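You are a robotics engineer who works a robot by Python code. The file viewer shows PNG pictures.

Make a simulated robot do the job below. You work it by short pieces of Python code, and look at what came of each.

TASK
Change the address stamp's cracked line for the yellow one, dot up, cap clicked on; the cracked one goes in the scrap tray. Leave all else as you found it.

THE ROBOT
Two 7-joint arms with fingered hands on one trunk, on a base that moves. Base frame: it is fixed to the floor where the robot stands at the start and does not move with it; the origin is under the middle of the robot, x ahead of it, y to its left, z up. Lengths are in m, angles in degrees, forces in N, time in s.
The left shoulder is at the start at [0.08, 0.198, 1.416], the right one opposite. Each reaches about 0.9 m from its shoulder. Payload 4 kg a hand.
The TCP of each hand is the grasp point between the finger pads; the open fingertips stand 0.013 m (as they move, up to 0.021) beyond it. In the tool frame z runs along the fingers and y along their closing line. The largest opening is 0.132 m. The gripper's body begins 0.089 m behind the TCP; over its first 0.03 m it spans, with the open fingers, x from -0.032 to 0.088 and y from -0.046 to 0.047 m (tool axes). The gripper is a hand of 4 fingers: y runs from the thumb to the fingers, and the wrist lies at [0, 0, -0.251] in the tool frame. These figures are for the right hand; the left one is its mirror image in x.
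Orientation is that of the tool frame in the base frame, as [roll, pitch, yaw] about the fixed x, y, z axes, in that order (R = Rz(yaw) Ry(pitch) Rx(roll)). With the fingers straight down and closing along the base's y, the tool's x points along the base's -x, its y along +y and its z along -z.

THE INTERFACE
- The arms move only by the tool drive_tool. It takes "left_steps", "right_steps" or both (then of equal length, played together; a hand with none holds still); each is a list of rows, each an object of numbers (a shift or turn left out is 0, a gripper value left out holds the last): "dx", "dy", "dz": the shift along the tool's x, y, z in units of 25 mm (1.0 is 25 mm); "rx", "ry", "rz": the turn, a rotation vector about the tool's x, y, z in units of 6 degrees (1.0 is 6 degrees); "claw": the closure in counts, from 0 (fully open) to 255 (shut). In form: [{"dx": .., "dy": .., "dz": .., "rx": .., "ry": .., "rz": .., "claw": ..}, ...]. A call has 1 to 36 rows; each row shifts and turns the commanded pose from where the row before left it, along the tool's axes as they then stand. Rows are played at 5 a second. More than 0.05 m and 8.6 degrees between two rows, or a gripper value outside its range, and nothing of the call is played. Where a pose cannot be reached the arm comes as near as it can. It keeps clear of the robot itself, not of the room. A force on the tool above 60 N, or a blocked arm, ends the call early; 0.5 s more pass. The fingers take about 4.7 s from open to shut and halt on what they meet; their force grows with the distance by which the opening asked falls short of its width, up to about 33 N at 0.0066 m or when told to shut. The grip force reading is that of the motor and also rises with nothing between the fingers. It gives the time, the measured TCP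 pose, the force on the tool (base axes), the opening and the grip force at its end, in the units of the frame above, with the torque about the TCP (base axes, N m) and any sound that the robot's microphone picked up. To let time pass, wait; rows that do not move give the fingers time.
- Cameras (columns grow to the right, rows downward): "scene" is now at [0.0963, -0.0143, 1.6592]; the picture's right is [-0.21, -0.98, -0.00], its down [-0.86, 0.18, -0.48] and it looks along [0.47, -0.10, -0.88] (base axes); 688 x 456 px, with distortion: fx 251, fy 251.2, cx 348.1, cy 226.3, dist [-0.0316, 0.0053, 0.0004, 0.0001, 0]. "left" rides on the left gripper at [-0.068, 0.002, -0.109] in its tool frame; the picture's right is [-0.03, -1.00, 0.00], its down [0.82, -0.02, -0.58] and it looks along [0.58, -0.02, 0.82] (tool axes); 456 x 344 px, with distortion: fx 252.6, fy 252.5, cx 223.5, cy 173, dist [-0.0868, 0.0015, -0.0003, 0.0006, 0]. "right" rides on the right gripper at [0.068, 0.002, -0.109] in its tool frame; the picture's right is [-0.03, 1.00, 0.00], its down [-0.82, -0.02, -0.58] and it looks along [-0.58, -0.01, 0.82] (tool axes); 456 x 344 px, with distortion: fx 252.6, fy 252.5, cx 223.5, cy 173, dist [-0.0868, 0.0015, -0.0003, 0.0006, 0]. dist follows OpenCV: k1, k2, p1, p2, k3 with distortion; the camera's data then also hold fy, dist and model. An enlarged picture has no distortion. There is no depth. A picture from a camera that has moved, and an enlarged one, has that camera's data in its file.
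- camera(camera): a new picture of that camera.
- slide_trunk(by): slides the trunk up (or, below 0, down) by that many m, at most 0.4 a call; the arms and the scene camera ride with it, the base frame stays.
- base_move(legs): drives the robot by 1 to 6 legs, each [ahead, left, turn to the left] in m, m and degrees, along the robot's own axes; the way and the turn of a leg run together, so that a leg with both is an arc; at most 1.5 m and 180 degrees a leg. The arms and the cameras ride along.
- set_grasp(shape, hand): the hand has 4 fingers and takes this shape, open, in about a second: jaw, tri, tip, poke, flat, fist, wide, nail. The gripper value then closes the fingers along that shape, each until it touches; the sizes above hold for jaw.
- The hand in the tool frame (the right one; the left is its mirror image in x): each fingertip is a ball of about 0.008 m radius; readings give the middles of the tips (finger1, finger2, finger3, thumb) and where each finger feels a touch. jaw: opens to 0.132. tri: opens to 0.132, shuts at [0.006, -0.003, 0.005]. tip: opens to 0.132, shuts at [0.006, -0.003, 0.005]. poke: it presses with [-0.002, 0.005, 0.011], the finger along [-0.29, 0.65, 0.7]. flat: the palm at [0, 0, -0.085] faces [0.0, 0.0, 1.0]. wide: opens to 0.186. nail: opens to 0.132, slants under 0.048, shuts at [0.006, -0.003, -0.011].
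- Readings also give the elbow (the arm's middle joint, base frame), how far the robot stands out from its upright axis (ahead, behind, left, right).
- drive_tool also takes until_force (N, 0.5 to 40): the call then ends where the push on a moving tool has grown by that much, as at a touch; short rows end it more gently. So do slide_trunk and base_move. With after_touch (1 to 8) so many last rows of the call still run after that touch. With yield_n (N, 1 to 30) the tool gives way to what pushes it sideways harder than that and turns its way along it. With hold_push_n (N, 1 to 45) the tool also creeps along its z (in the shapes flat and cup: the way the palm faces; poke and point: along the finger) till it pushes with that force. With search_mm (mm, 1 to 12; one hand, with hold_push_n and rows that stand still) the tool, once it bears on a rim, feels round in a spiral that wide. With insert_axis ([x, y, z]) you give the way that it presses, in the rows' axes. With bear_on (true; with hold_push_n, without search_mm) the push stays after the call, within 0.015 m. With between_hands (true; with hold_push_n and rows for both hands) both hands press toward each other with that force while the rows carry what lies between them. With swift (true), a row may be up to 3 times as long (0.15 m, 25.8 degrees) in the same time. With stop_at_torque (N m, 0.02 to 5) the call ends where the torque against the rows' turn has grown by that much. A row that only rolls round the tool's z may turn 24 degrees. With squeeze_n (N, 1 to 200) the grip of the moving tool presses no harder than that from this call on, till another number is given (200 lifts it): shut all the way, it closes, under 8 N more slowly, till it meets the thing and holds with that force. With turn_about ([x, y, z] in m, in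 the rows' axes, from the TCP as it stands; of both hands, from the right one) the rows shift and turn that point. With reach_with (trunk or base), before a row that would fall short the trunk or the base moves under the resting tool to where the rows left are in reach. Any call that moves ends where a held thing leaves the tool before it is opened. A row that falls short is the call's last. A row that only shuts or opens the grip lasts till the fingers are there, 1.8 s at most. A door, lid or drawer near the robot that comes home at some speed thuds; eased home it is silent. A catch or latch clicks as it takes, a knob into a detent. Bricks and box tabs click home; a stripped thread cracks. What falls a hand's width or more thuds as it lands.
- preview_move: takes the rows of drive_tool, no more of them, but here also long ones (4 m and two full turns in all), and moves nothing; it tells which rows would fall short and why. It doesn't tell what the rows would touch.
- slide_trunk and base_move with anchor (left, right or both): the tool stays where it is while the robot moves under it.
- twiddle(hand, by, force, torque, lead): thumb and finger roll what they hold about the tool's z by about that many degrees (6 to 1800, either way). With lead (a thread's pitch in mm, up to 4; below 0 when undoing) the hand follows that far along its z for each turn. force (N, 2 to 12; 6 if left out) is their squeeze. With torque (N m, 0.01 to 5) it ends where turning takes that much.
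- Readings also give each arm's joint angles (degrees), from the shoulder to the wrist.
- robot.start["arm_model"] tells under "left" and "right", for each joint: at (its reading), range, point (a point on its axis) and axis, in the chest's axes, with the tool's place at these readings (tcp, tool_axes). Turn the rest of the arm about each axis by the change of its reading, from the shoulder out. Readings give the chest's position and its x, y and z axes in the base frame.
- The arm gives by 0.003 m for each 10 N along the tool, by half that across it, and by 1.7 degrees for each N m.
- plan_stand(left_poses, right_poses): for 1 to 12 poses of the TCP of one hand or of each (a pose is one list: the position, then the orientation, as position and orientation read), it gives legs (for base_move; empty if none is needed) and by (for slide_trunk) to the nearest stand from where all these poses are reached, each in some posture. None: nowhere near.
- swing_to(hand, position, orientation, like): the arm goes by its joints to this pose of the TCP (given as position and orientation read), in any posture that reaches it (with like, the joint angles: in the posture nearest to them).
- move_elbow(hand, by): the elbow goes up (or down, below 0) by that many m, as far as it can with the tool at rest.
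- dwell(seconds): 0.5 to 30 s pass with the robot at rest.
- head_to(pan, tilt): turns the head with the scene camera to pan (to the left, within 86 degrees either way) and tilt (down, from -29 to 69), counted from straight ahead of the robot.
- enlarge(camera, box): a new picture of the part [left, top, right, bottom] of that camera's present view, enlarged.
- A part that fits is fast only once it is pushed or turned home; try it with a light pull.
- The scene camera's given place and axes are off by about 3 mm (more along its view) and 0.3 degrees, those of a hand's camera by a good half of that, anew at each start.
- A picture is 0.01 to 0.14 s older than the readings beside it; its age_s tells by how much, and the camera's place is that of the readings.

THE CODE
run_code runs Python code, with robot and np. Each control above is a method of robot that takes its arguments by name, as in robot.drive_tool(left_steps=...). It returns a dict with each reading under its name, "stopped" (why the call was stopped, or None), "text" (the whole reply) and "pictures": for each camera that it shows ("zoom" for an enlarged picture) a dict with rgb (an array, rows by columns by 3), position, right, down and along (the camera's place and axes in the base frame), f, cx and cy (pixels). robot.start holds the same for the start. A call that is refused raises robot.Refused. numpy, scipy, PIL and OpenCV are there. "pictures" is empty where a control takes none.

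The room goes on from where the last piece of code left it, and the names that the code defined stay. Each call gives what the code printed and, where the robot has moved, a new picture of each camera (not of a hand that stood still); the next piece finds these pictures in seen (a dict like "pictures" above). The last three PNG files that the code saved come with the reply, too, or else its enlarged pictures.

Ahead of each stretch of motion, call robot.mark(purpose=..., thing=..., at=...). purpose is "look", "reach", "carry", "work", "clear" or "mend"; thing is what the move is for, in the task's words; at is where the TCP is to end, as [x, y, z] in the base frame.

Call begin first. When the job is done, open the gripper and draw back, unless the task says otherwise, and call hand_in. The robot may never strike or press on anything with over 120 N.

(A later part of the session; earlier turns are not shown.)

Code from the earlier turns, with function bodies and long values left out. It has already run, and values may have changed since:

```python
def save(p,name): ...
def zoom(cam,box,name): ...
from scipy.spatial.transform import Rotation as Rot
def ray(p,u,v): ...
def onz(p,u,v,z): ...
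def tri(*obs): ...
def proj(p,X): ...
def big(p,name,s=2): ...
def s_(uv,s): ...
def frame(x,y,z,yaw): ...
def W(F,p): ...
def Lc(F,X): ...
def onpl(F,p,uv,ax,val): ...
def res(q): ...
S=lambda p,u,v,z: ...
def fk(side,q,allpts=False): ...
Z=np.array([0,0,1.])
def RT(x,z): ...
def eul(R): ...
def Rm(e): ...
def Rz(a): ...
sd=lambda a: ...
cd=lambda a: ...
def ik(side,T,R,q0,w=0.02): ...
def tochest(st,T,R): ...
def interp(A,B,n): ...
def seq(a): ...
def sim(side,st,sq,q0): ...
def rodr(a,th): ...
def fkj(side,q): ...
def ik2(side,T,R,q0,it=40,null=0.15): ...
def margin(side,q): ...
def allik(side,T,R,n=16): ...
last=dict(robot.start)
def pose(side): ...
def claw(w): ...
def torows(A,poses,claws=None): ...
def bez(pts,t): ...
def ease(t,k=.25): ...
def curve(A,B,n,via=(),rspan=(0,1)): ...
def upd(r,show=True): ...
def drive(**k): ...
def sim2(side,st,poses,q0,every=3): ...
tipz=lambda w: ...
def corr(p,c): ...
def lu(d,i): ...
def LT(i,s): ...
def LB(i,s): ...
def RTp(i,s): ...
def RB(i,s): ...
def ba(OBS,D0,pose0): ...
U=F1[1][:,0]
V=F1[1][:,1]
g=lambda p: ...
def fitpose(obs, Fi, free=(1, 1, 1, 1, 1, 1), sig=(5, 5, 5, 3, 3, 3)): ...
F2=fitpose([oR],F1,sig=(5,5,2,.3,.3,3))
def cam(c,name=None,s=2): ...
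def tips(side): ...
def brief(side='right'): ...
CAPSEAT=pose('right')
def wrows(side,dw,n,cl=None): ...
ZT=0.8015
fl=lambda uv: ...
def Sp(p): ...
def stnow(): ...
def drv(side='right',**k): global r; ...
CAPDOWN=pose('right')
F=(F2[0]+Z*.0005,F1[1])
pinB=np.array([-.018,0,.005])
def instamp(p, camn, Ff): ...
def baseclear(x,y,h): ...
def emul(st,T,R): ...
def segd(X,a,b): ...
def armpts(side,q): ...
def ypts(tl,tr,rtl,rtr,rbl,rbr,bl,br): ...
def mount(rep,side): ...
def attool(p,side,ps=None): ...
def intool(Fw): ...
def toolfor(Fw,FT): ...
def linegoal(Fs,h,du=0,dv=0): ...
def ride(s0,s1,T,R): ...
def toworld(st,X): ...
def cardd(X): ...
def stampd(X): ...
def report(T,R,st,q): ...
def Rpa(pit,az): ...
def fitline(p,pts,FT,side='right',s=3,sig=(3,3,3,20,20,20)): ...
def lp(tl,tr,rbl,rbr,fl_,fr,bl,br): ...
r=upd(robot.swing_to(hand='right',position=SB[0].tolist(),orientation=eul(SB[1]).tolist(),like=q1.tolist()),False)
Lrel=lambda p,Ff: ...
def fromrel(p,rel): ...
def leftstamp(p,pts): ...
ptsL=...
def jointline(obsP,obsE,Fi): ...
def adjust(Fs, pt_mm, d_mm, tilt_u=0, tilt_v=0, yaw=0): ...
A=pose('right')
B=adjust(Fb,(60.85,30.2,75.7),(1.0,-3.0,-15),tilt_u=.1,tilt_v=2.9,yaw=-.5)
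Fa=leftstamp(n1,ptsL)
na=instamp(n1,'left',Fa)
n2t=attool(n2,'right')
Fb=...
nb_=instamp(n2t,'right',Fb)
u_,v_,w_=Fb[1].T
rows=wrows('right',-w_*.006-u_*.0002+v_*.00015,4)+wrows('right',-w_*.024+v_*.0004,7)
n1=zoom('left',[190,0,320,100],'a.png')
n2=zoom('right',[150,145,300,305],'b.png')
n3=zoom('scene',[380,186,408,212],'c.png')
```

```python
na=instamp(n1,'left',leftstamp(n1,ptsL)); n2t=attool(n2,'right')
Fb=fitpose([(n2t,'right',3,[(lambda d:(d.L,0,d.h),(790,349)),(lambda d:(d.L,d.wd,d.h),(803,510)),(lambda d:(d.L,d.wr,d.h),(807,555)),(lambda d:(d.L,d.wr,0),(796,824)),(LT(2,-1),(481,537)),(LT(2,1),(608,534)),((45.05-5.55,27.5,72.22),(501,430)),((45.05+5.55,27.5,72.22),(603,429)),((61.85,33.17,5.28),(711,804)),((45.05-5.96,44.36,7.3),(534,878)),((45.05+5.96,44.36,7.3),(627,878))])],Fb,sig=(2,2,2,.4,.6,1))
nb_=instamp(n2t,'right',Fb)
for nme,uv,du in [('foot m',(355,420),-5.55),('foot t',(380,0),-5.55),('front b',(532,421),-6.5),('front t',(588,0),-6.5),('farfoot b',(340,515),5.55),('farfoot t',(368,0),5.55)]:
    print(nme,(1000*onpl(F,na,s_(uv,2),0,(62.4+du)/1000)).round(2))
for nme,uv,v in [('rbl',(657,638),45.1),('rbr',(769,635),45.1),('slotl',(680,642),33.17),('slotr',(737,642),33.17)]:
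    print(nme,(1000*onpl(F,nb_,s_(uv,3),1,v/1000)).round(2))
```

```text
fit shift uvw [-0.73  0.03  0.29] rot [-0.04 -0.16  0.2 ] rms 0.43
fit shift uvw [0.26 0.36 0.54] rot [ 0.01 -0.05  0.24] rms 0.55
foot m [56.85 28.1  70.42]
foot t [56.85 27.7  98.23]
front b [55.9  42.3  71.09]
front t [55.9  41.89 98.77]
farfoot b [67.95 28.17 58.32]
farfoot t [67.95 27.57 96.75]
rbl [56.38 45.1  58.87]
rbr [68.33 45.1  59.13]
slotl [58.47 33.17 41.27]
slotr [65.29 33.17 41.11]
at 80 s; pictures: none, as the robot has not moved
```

```python
u_,v_,w_=Fb[1].T
rows=wrows('right',w_*.0005-u_*.0005-v_*.0012,2)+wrows('right',-w_*.004,4)+wrows('right',-w_*.0235+v_*.0006,7)
drv(right_steps=rows,until_force=2.5)
n1=zoom('left',[190,0,320,100],'a.png'); big(n1,'a.png',2)
n2=zoom('right',[150,145,300,305],'b.png'); big(n2,'b.png',3)
n3=zoom('scene',[380,186,408,212],'c.png')
```

```text
t 85.8 stopped: None
right position [0.552, -0.2045, 0.9051]
right orientation [-176.6, -87.1, 58.7]
right ft_force [-0.2, 0.5, 0.1]
right torque [0.01, 0.01, -0.03]
right gripper_width 0.0098
right finger_force 9.5
right fingertips [[0.0178, 0.0042, 0.0013], [-0.0179, 0.0119, 0.006], [-0.0177, -0.0104, 0.0052], [0.018, -0.0056, 0.0008]]
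right touch [None, [-0.0184, 0.0083, 0.0061], [-0.0179, -0.0048, 0.0054], None]
right joint angles [43.1, -4.2, 38.1, 51.4, 130.5, -126.1, 39.2]
right joints allow a turn about the tool's z of: [150.0, -210.0]
at 87 s; pictures: scene, right, a.png, b.png, c.png
```

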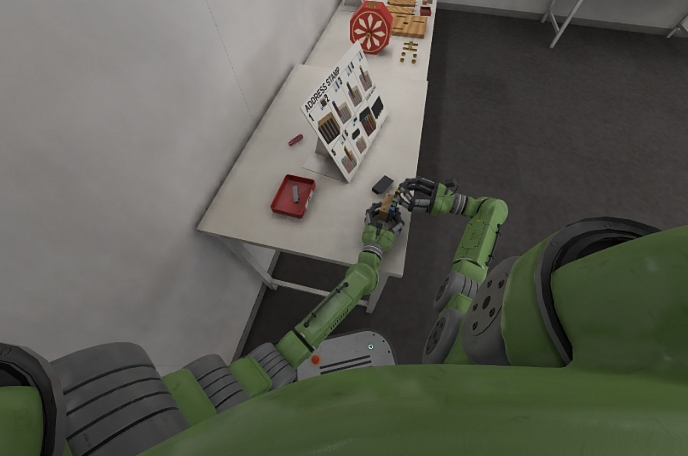

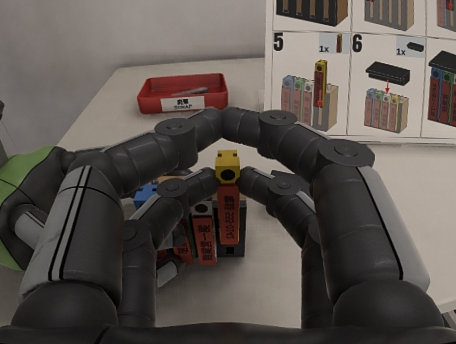

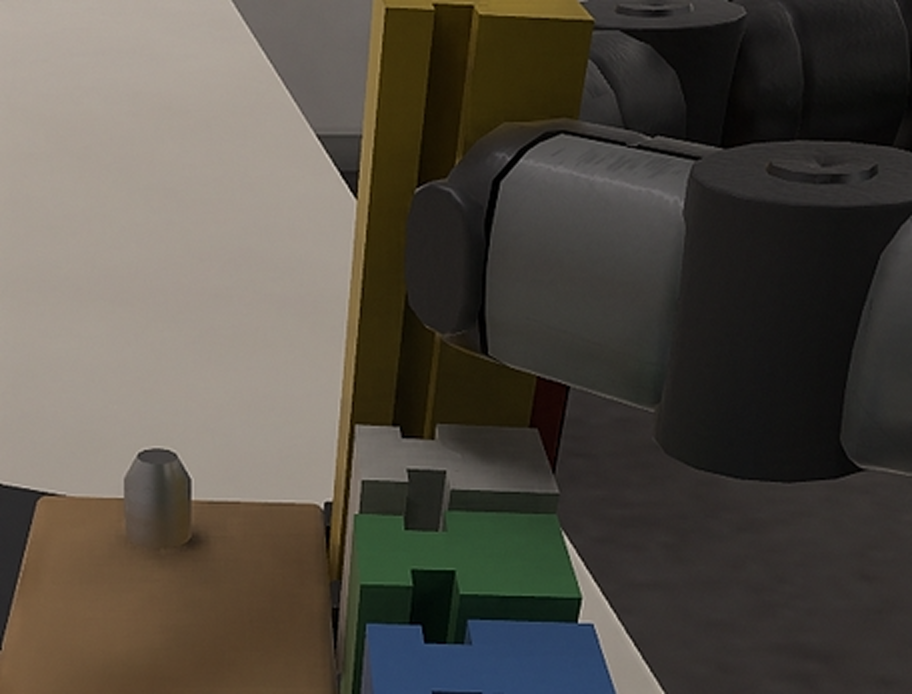

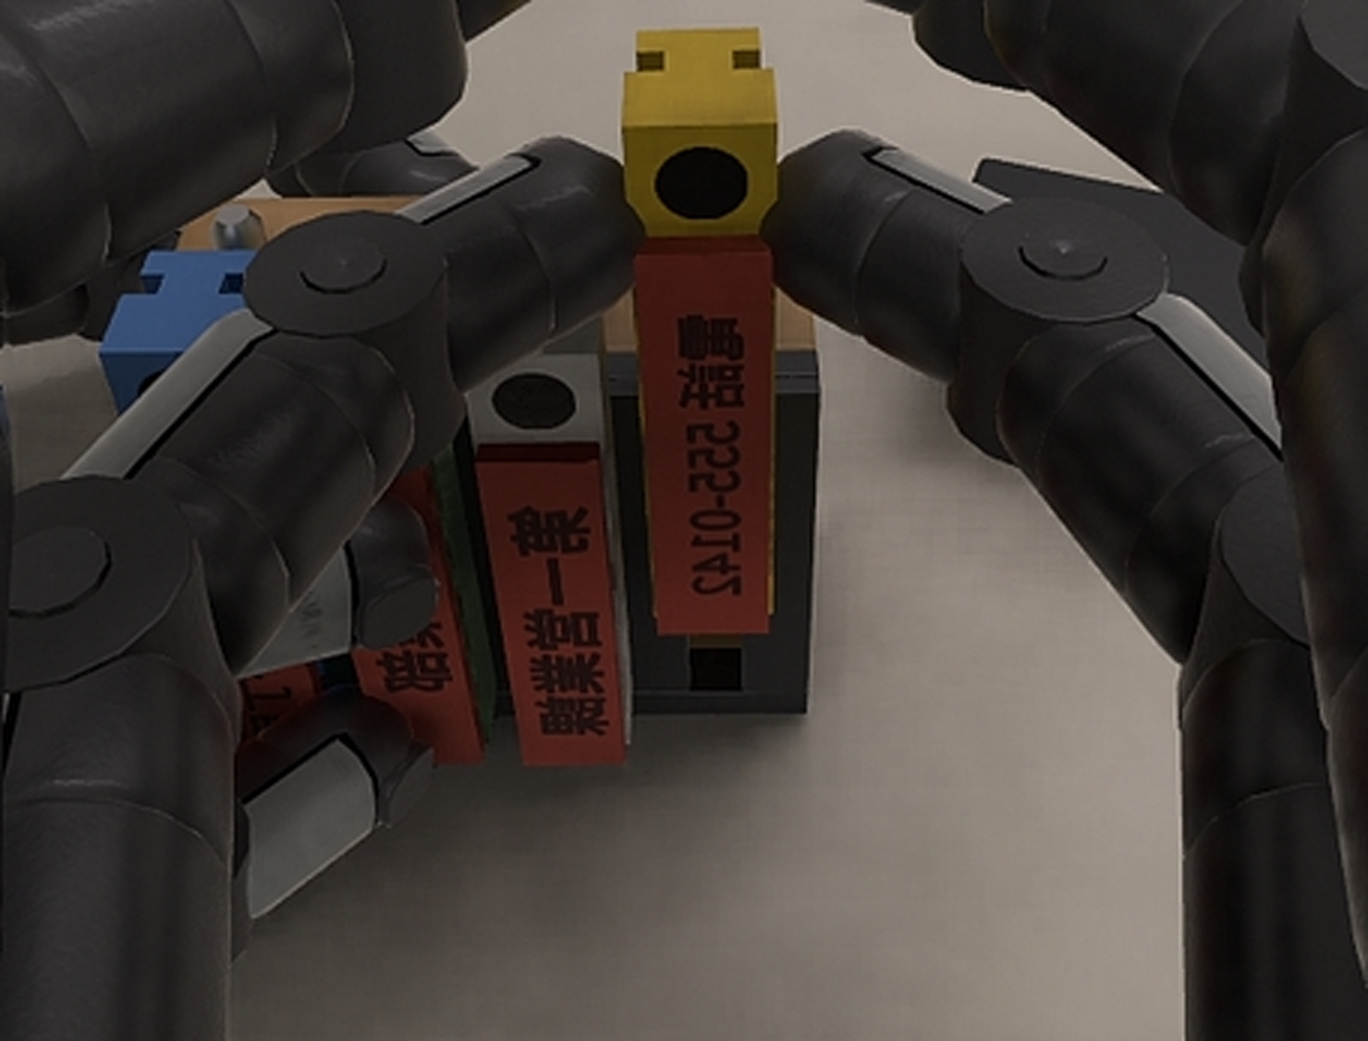

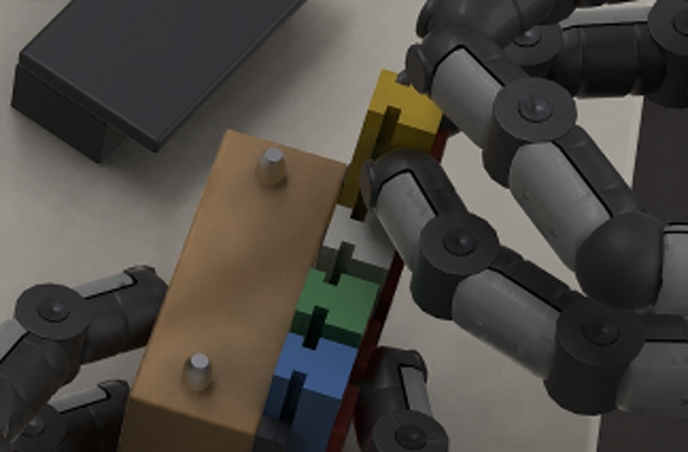

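```python
robot.mark(purpose='clear',thing='yellow line',at=(pose('right')[0]-Z*.0015).tolist())
drv(right_steps=wrows('right',-w_*.0015,1)+[dict(claw=claw(.024))]*2)
n1=zoom('left',[190,0,320,100],'a.png'); big(n1,'a.png',3)
n2=zoom('right',[150,145,300,305],'b.png'); big(n2,'b.png',3)
n3=zoom('scene',[380,186,408,212],'c.png')
```

```text
t 88.2 stopped: None
right position [0.552, -0.2036, 0.9023]
right orientation [-176.1, -86.9, 58.3]
right ft_force [0.2, -0.2, 0.1]
right mean force [0.07, -0.43, 0.07]
right torque [0.0, 0.02, -0.02]
right gripper_width 0.0279
right finger_force 0.0
right fingertips [[0.0175, 0.021, 0.005], [-0.0179, 0.0199, 0.0047], [-0.0183, -0.0198, 0.0045], [0.0173, -0.0206, 0.0052]]
right joint angles [43.2, -4.3, 38.0, 51.3, 130.5, -126.1, 39.0]
right joints allow a turn about the tool's z of: [150.0, -210.0]
at 88 s; pictures: scene, right, a.png, b.png, c.png
```

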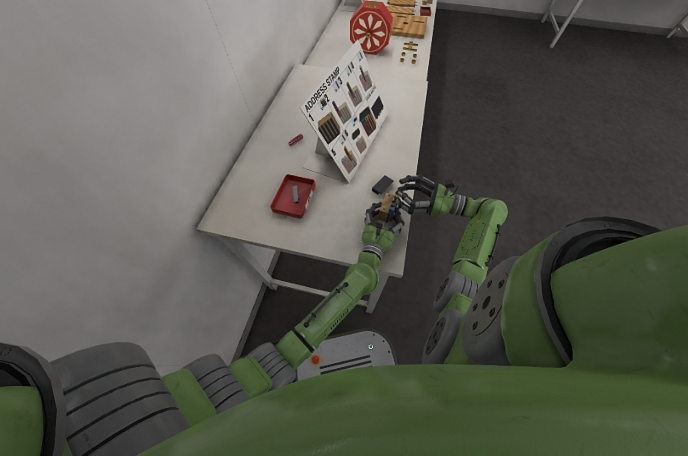

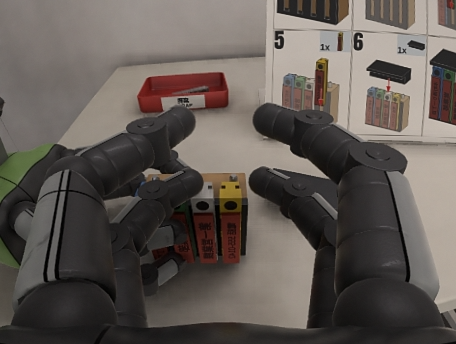

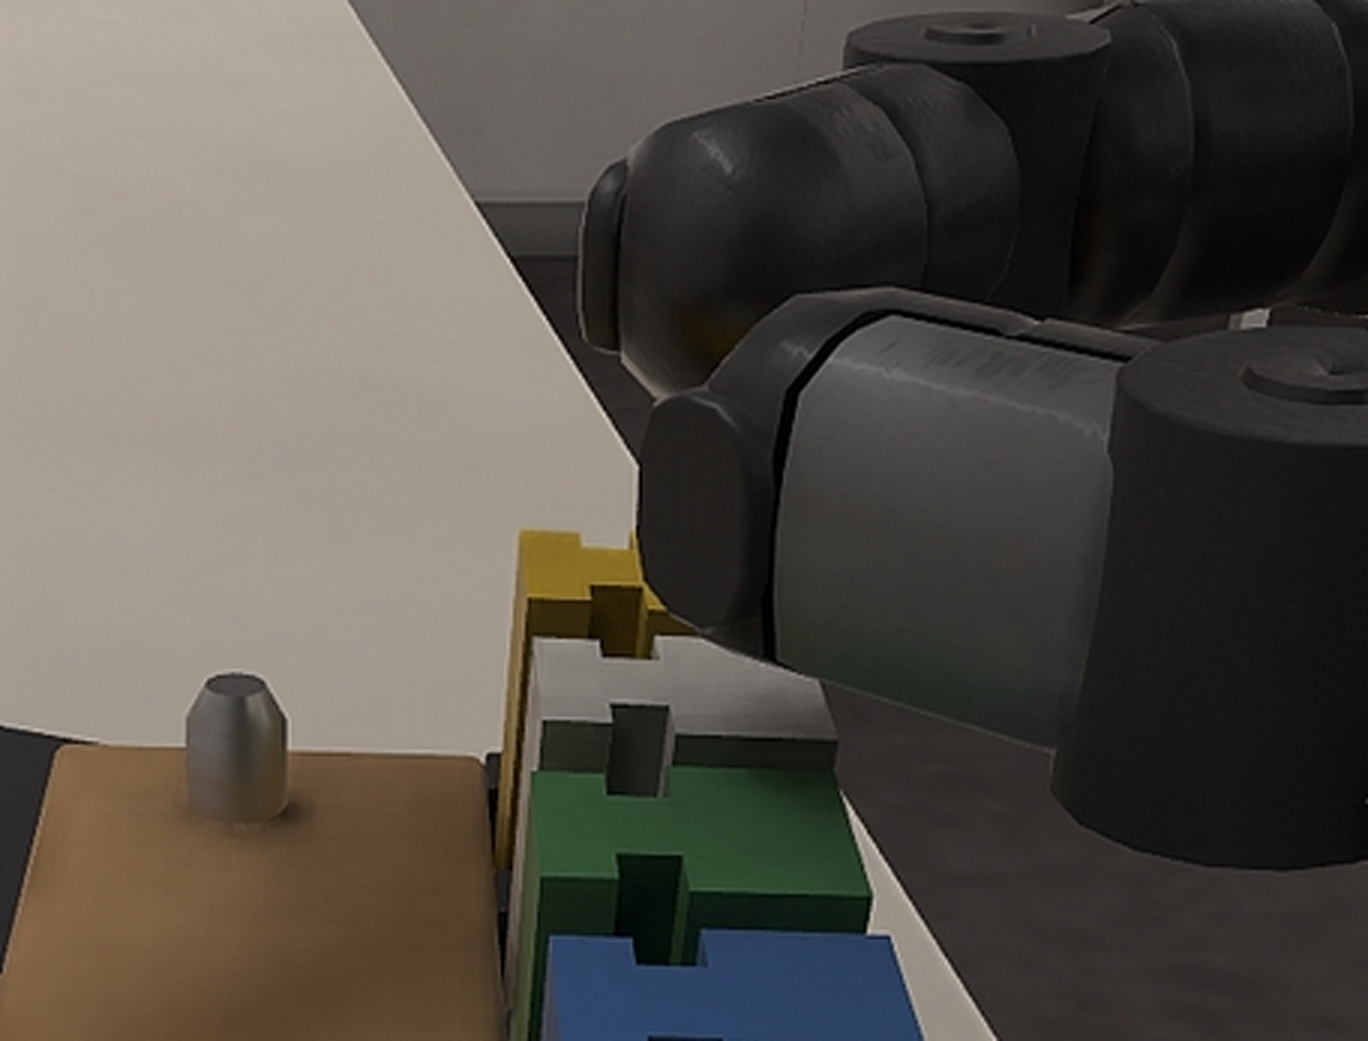

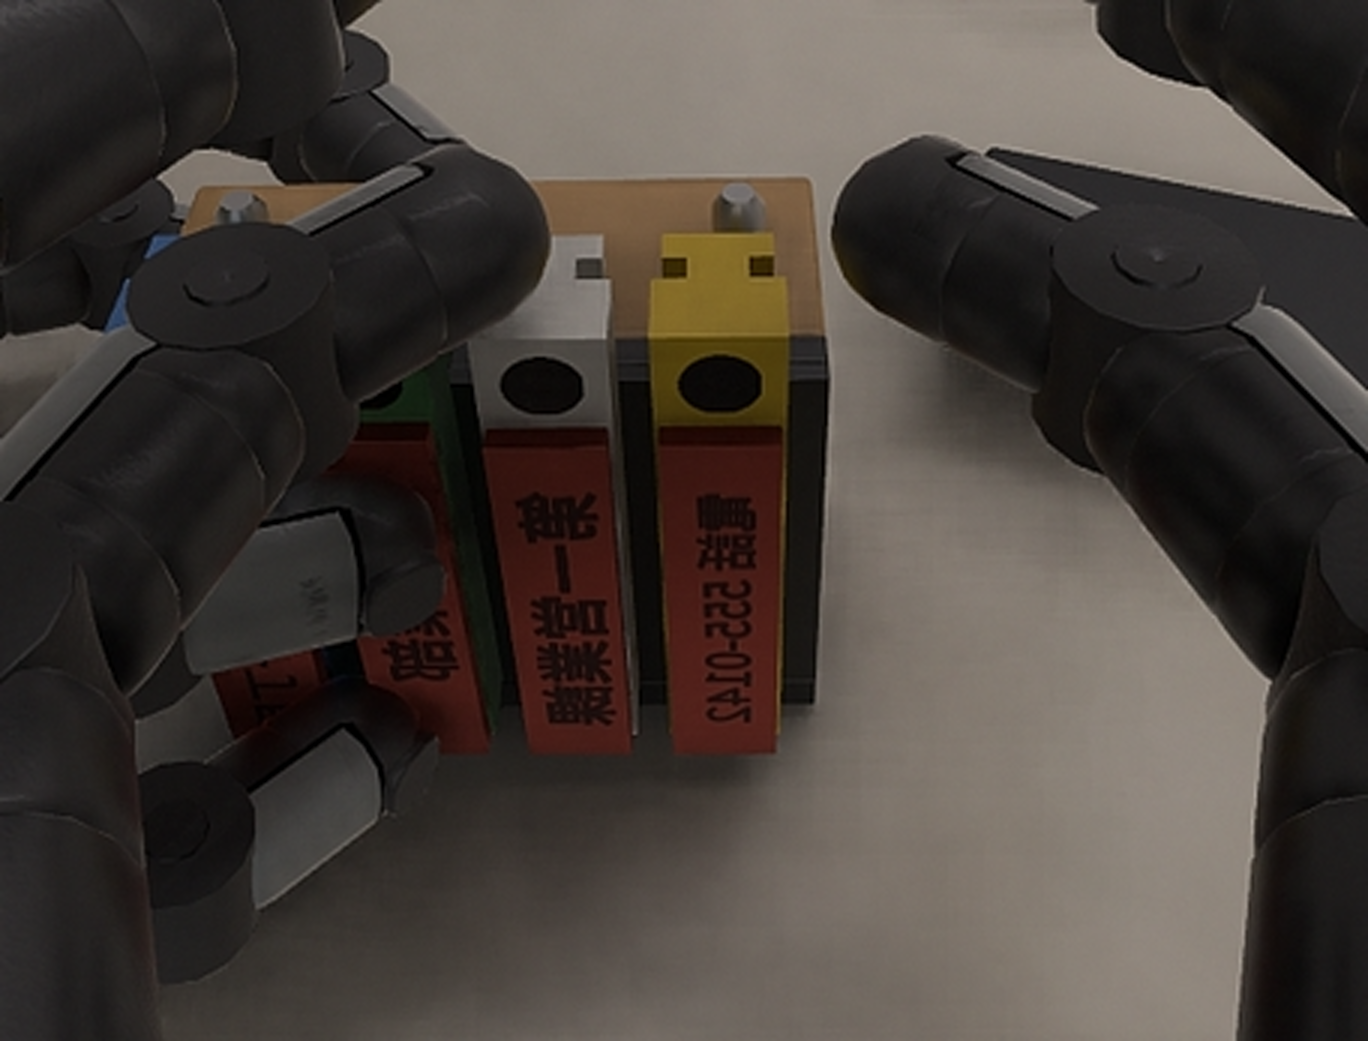

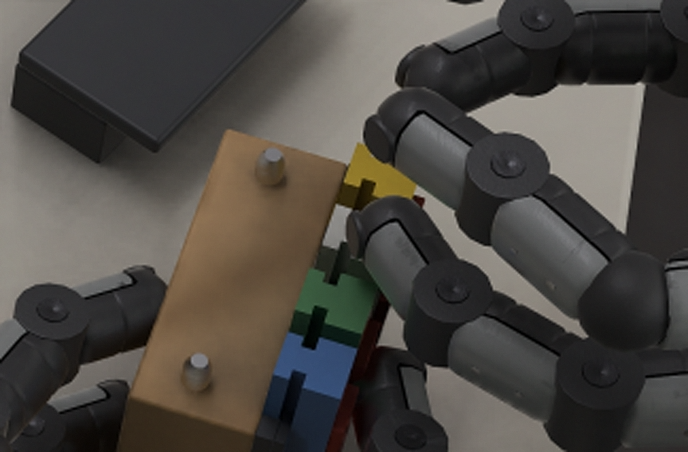

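```python
Fs=Fb
Mq=CAPDOWN[1]@CAPSEAT[1].T; FC=(CAPDOWN[0]+Mq@(F2[0]+U*.0005-CAPSEAT[0]),Mq@F2[1])
cu=FC[1][:,0]*[1,1,0]; cu/=np.linalg.norm(cu); cvv=np.array([cu[1],-cu[0],0]); cc=W(FC,(.0366,.012,.0574)); print(cc); cc[2]=ZT
FC=(cc-cu*.0366-cvv*.012-Z*.0574,np.stack([cu,cvv,Z],1))
lam=20
def capgrip(Fc):
    u,v,w=Fc[1].T; R=RT(-v,-(cd(lam)*w+sd(lam)*v)); return (W(Fc,(.0366,.0118,.0703))-R@pinB,R)
CG2=capgrip(FC); Cpre2=(CG2[0]+Z*.025,CG2[1])
A=pose('right'); n=16
ps=curve(A,Cpre2,n,via=[A[0]+Z*.05+U*.04,Cpre2[0]+Z*.09+U*.01],rspan=(0,.92))
wcur=.026
for (T_,R_) in ps+[CG2]:
    wcur=min(.087,wcur+.0055)
    X=T_+np.array([[sx*.018,sy*y_,z_] for sx in(1,-1) for sy in (1,-1) for y_,z_ in [(wcur/2+.008,.005),(wcur*.4+.024,-.012),(wcur*.25+.04,-.04)]])@R_.T
    print((1000*(stampd(X).min()-.011)).round(),(1000*cardd(X).min()).round(),end=' | ')
rows=torows(A,ps,claw(.087)); print(max(np.linalg.norm([x['rx'],x['ry'],x['rz']]) for x in rows)*6)
SE=capgrip(Fs)
more=[CG2,(CG2[0]+Z*.09,CG2[1]),(SE[0]+Z*.03,SE[1]),SE]
print(robot.preview_move(right_steps=rows+torows(Cpre2,more))['text'])
sim2('right',stnow(),ps+more,np.array(last['right_joint angles']),every=2)
```

```text
[ 0.6549 -0.1756  0.7995]
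2.0 202.0 | 6.0 204.0 | 13.0 206.0 | 21.0 207.0 | 27.0 206.0 | 31.0 202.0 | 32.0 190.0 | 31.0 175.0 | 30.0 159.0 | 30.0 142.0 | 32.0 124.0 | 34.0 108.0 | 35.0 94.0 | 33.0 86.0 | 31.0 81.0 | 30.0 80.0 | 29.0 68.0 | 6.315316358290188
every row is in reach
right fingertips at the last pose, as now bent (base frame): [[0.584, -0.145, 0.885], [0.567, -0.175, 0.873], [0.532, -0.156, 0.873], [0.547, -0.126, 0.886]]
0 [  43.   -4.   38.   51.  129. -126.   39.] 0.0
2 [  42.   -6.   42.   56.  122. -123.   44.] 0.0
4 [  39.   -8.   48.   61.  109. -119.   53.] 0.0
6 [  32.   -6.   52.   63.   94. -117.   62.] 0.0
8 [  25.   -2.   53.   61.   80. -117.   71.] 0.0
10 [  17.    4.   51.   57.   67. -117.   79.] 0.0
12 [  12.    9.   48.   53.   56. -116.   82.] 0.0
14 [  11.   10.   45.   52.   52. -114.   82.] 0.0
16 [  11.   11.   41.   51.   50. -109.   79.] 0.0
18 [  13.  -14.   70.   61.   76. -142.   83.] 0.0
19 [  13.  -13.   63.   64.   72. -137.   78.] 0.0
at 88 s; pictures: scene
```

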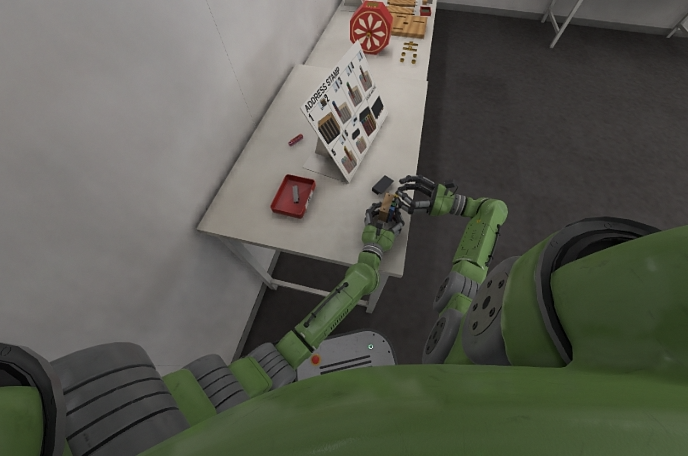

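```python
ps=curve(A,Cpre2,14,via=[A[0]+Z*.05+U*.04,Cpre2[0]+Z*.09+U*.01],rspan=(0,.92))
robot.mark(purpose='reach',thing='cap',at=CG2[0].tolist())
drv(right_steps=torows(A,ps,claw(.087))); print(Cpre2[0])
p1=zoom('right',[120,110,330,230],'a.png'); big(p1,'a.png',3)
p2=zoom('scene',[362,165,408,212],'c.png')
```

```text
t 91.3 stopped: None
right position [0.668, -0.166, 0.8505]
right orientation [179.9, -20.2, 41.3]
right ft_force [-0.5, -0.5, -0.8]
right torque [-0.03, 0.02, -0.01]
right gripper_width 0.0842
right finger_force 0.1
right fingertips [[0.0183, 0.0511, 0.0054], [-0.0174, 0.0511, 0.0049], [-0.0181, -0.0505, 0.0055], [0.0175, -0.0519, 0.0056]]
right joint angles [10.6, 9.4, 46.1, 51.1, 51.8, -113.1, 81.6]
right joints allow a turn about the tool's z of: [100.0, -260.0]
[ 0.6665 -0.1654  0.8503]
at 91 s; pictures: scene, right, a.png, c.png
```

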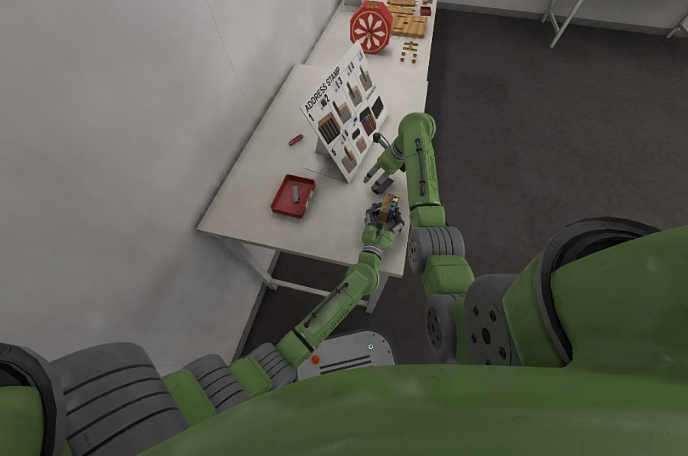

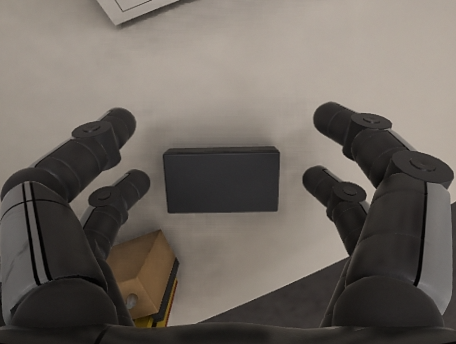

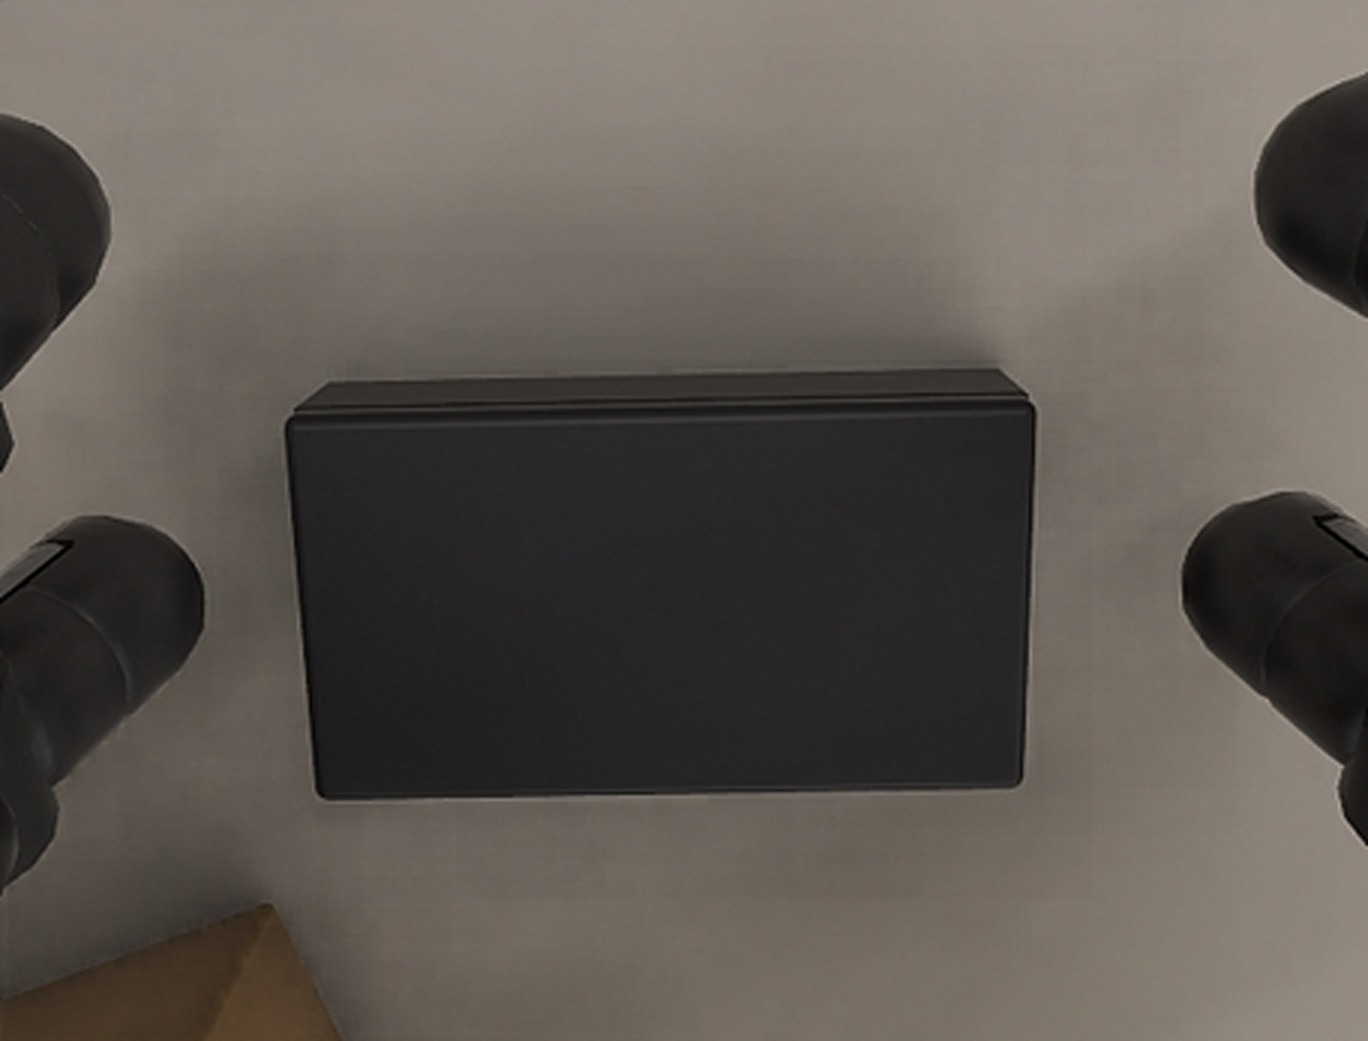

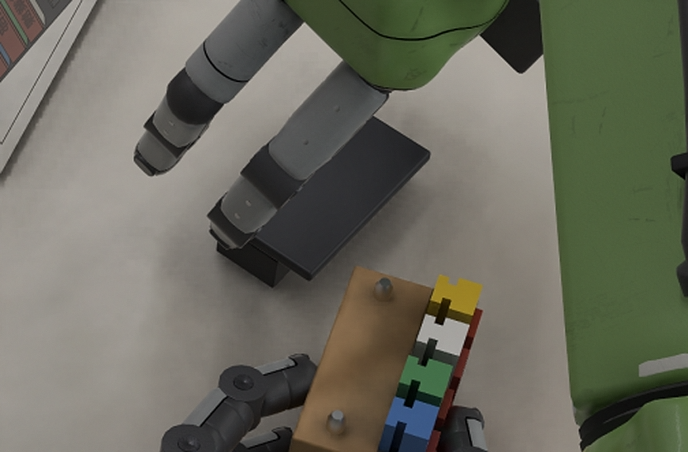

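```python
FC2=fitpose([(attool(p1,'right'),'right',3,[((0,0,57.4),(329,382)),((73.2,0,57.4),(999,369)),((0,0,73.4),(293,410)),((73.2,0,73.4),(1029,395)),((0,40,78),(317,800)),((73.2,40,78),(1022,787))])],FC,sig=(5,5,1,.2,.2,3))
CG2=capgrip(FC2); print(CG2[0]); assert np.linalg.norm(FC2[0]-FC[0])<.005
A=pose('right'); drv(right_steps=torows(A,curve(A,CG2,5)),until_force=3)
assert r['stopped'] is None
drv(right_steps=[dict(claw=255)]*3,squeeze_n=30)
p1=zoom('right',[120,110,330,250],'a.png'); big(p1,'a.png',3)
p2=zoom('scene',[362,165,408,212],'c.png')
```

```text
fit shift uvw [-0.37 -2.01 -1.27] rot [ 0.06 -0.   -0.2 ] rms 0.58
[ 0.6678 -0.1639  0.824 ]
t 92.9 stopped: None
right position [0.6669, -0.1637, 0.8245]
right orientation [179.9, -20.2, 41.3]
right ft_force [-0.1, -0.4, 0.6]
right torque [0.03, 0.0, -0.02]
right gripper_width 0.0842
right finger_force 0.0
right fingertips [[0.0183, 0.0511, 0.0054], [-0.0174, 0.0511, 0.0049], [-0.0181, -0.0505, 0.0055], [0.0175, -0.0519, 0.0056]]
right joint angles [10.4, 9.5, 42.9, 50.7, 49.3, -108.3, 78.4]
right joints allow a turn about the tool's z of: [100.0, -250.0]
t 98.5 stopped: None
right position [0.6669, -0.1656, 0.8246]
right orientation [179.8, -20.2, 41.3]
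right ft_force [0.5, 0.4, -0.7]
right mean force [-0.06, 0.02, -0.04]
right torque [0.01, -0.03, 0.04]
right gripper_width 0.0249
right finger_force 3.0
right fingertips [[0.0178, 0.005, 0.0052], [-0.0182, 0.0419, 0.0048], [-0.019, -0.0433, 0.005], [0.0175, -0.0085, 0.0039]]
right touch [None, [-0.0174, 0.0368, 0.0055], [-0.0186, -0.0369, 0.0046], None]
right joint angles [10.4, 9.5, 42.9, 50.8, 49.3, -108.2, 78.4]
right joints allow a turn about the tool's z of: [100.0, -250.0]
at 99 s; pictures: scene, right, a.png, c.png
```

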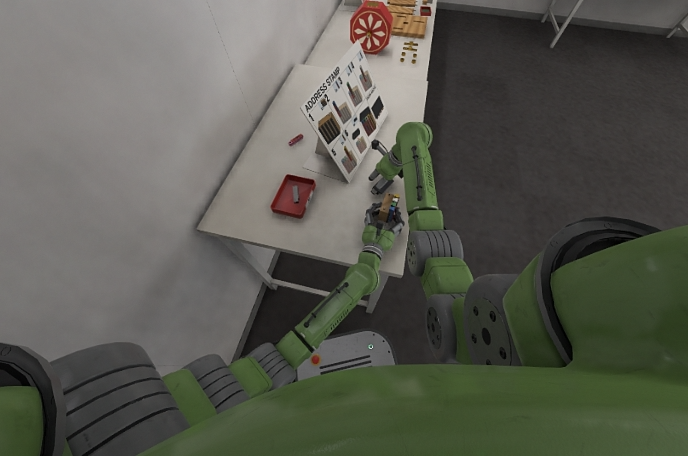

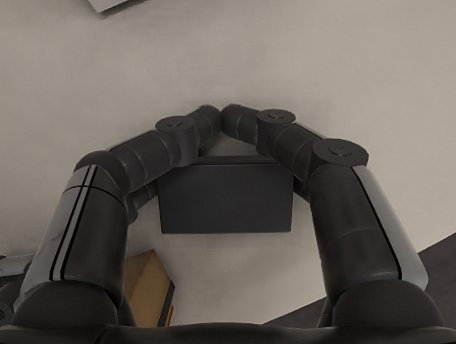

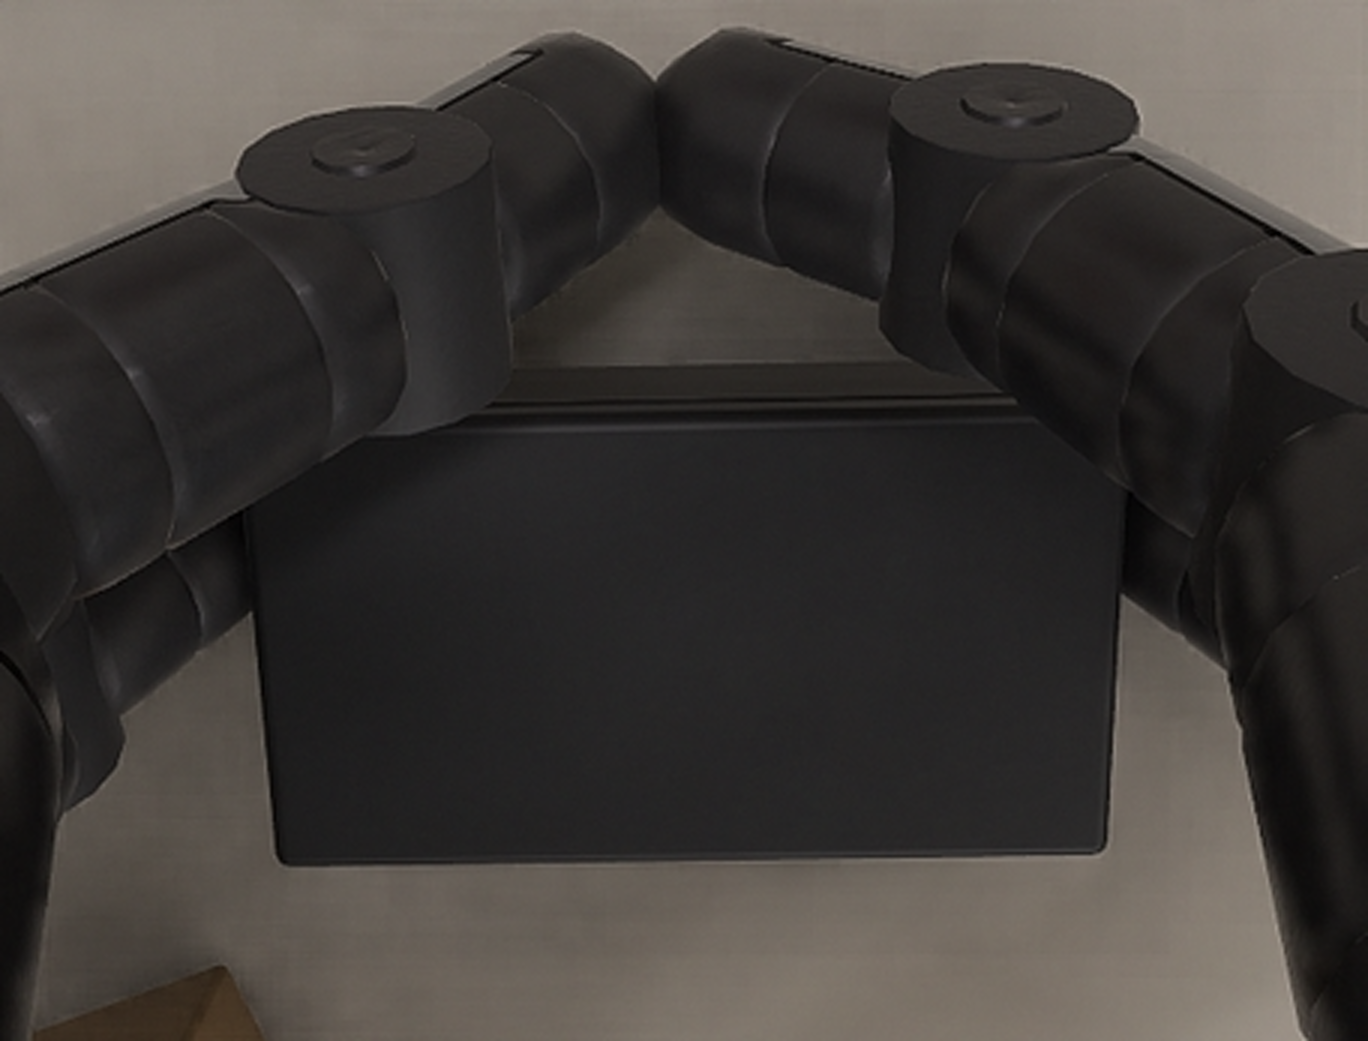

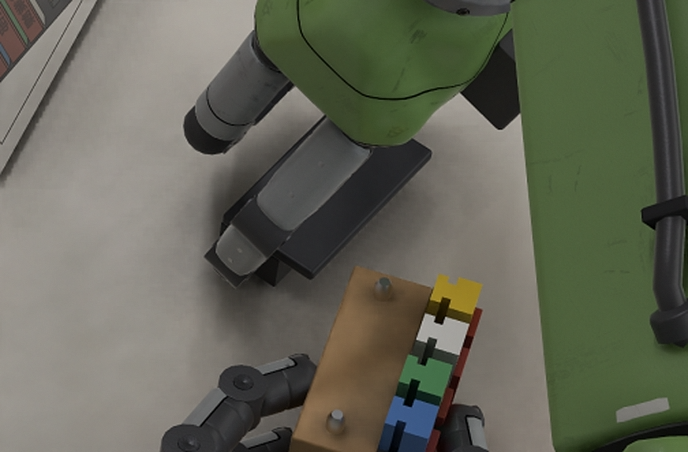

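```python
FC3=fitpose([(attool(p1,'right'),'right',3,[((0,40,78),(278,866)),((73.2,40,78),(1106,854))])],FC2,sig=(3,3,.5,.1,.1,1))
CT=intool(FC3)
G=toolfor((W(Fs,(0,-.0005,.018)),Fs[1]),CT)
A=pose('right'); ps=curve(A,G,13,via=[A[0]+Z*.13,G[0]+Z*.045+U*.025-V*.01])
cb_=np.array([[u,v,w] for u in np.linspace(-.012,.085,8) for v,w in [(0,.0574),(.026,.0574),(.04,.073)]])
print([round(1000*stampd(W((T_+R_@CT[0],R_@CT[1]),cb_)).min()) for T_,R_ in ps])
rows=torows(A,ps); pv=robot.preview_move(right_steps=rows)['text']; print(pv); assert pv.startswith('every')
assert min(stampd(W((T_+R_@CT[0],R_@CT[1]),cb_)).min() for T_,R_ in ps)>.002
robot.mark(purpose='carry',thing='cap',at=(G[0]-Z*.018).tolist())
drv(right_steps=rows); print(G[0])
q1_=zoom('left',[140,0,320,160],'a.png'); big(q1_,'a.png',3)
q2_=zoom('right',[120,110,330,250],'b.png'); big(q2_,'b.png',3)
q3_=zoom('scene',[372,186,410,222],'c.png'); big(q3_,'c.png',2)
```

```text
fit shift uvw [ 1.3   1.94 -0.2 ] rot [ 0.    0.   -0.13] rms 0.16
[25, 24, 20, 20, 26, 30, 34, 34, 29, 21, 12, 6, 4]
every row is in reach
right fingertips at the last pose, as now bent (base frame): [[0.57, -0.134, 0.904], [0.587, -0.182, 0.891], [0.51, -0.141, 0.892], [0.558, -0.128, 0.905]]
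t 104.4 stopped: None
right position [0.5562, -0.1489, 0.9027]
right orientation [-179.4, -20.1, 62.0]
right ft_force [-0.6, 0.3, -1.5]
right torque [-0.02, 0.0, 0.01]
right gripper_width 0.0248
right finger_force 3.3
right fingertips [[0.0178, 0.005, 0.0052], [-0.0182, 0.0419, 0.0048], [-0.019, -0.0433, 0.005], [0.0175, -0.0085, 0.0039]]
right touch [None, [-0.0184, 0.0385, 0.0051], [-0.0176, -0.0367, 0.0048], None]
right joint angles [12.6, -14.3, 69.3, 61.4, 74.2, -140.0, 81.0]
right joints allow a turn about the tool's z of: [100.0, -270.0]
[ 0.5555 -0.1509  0.9021]
at 106 s; pictures: scene, right, a.png, b.png, c.png
```

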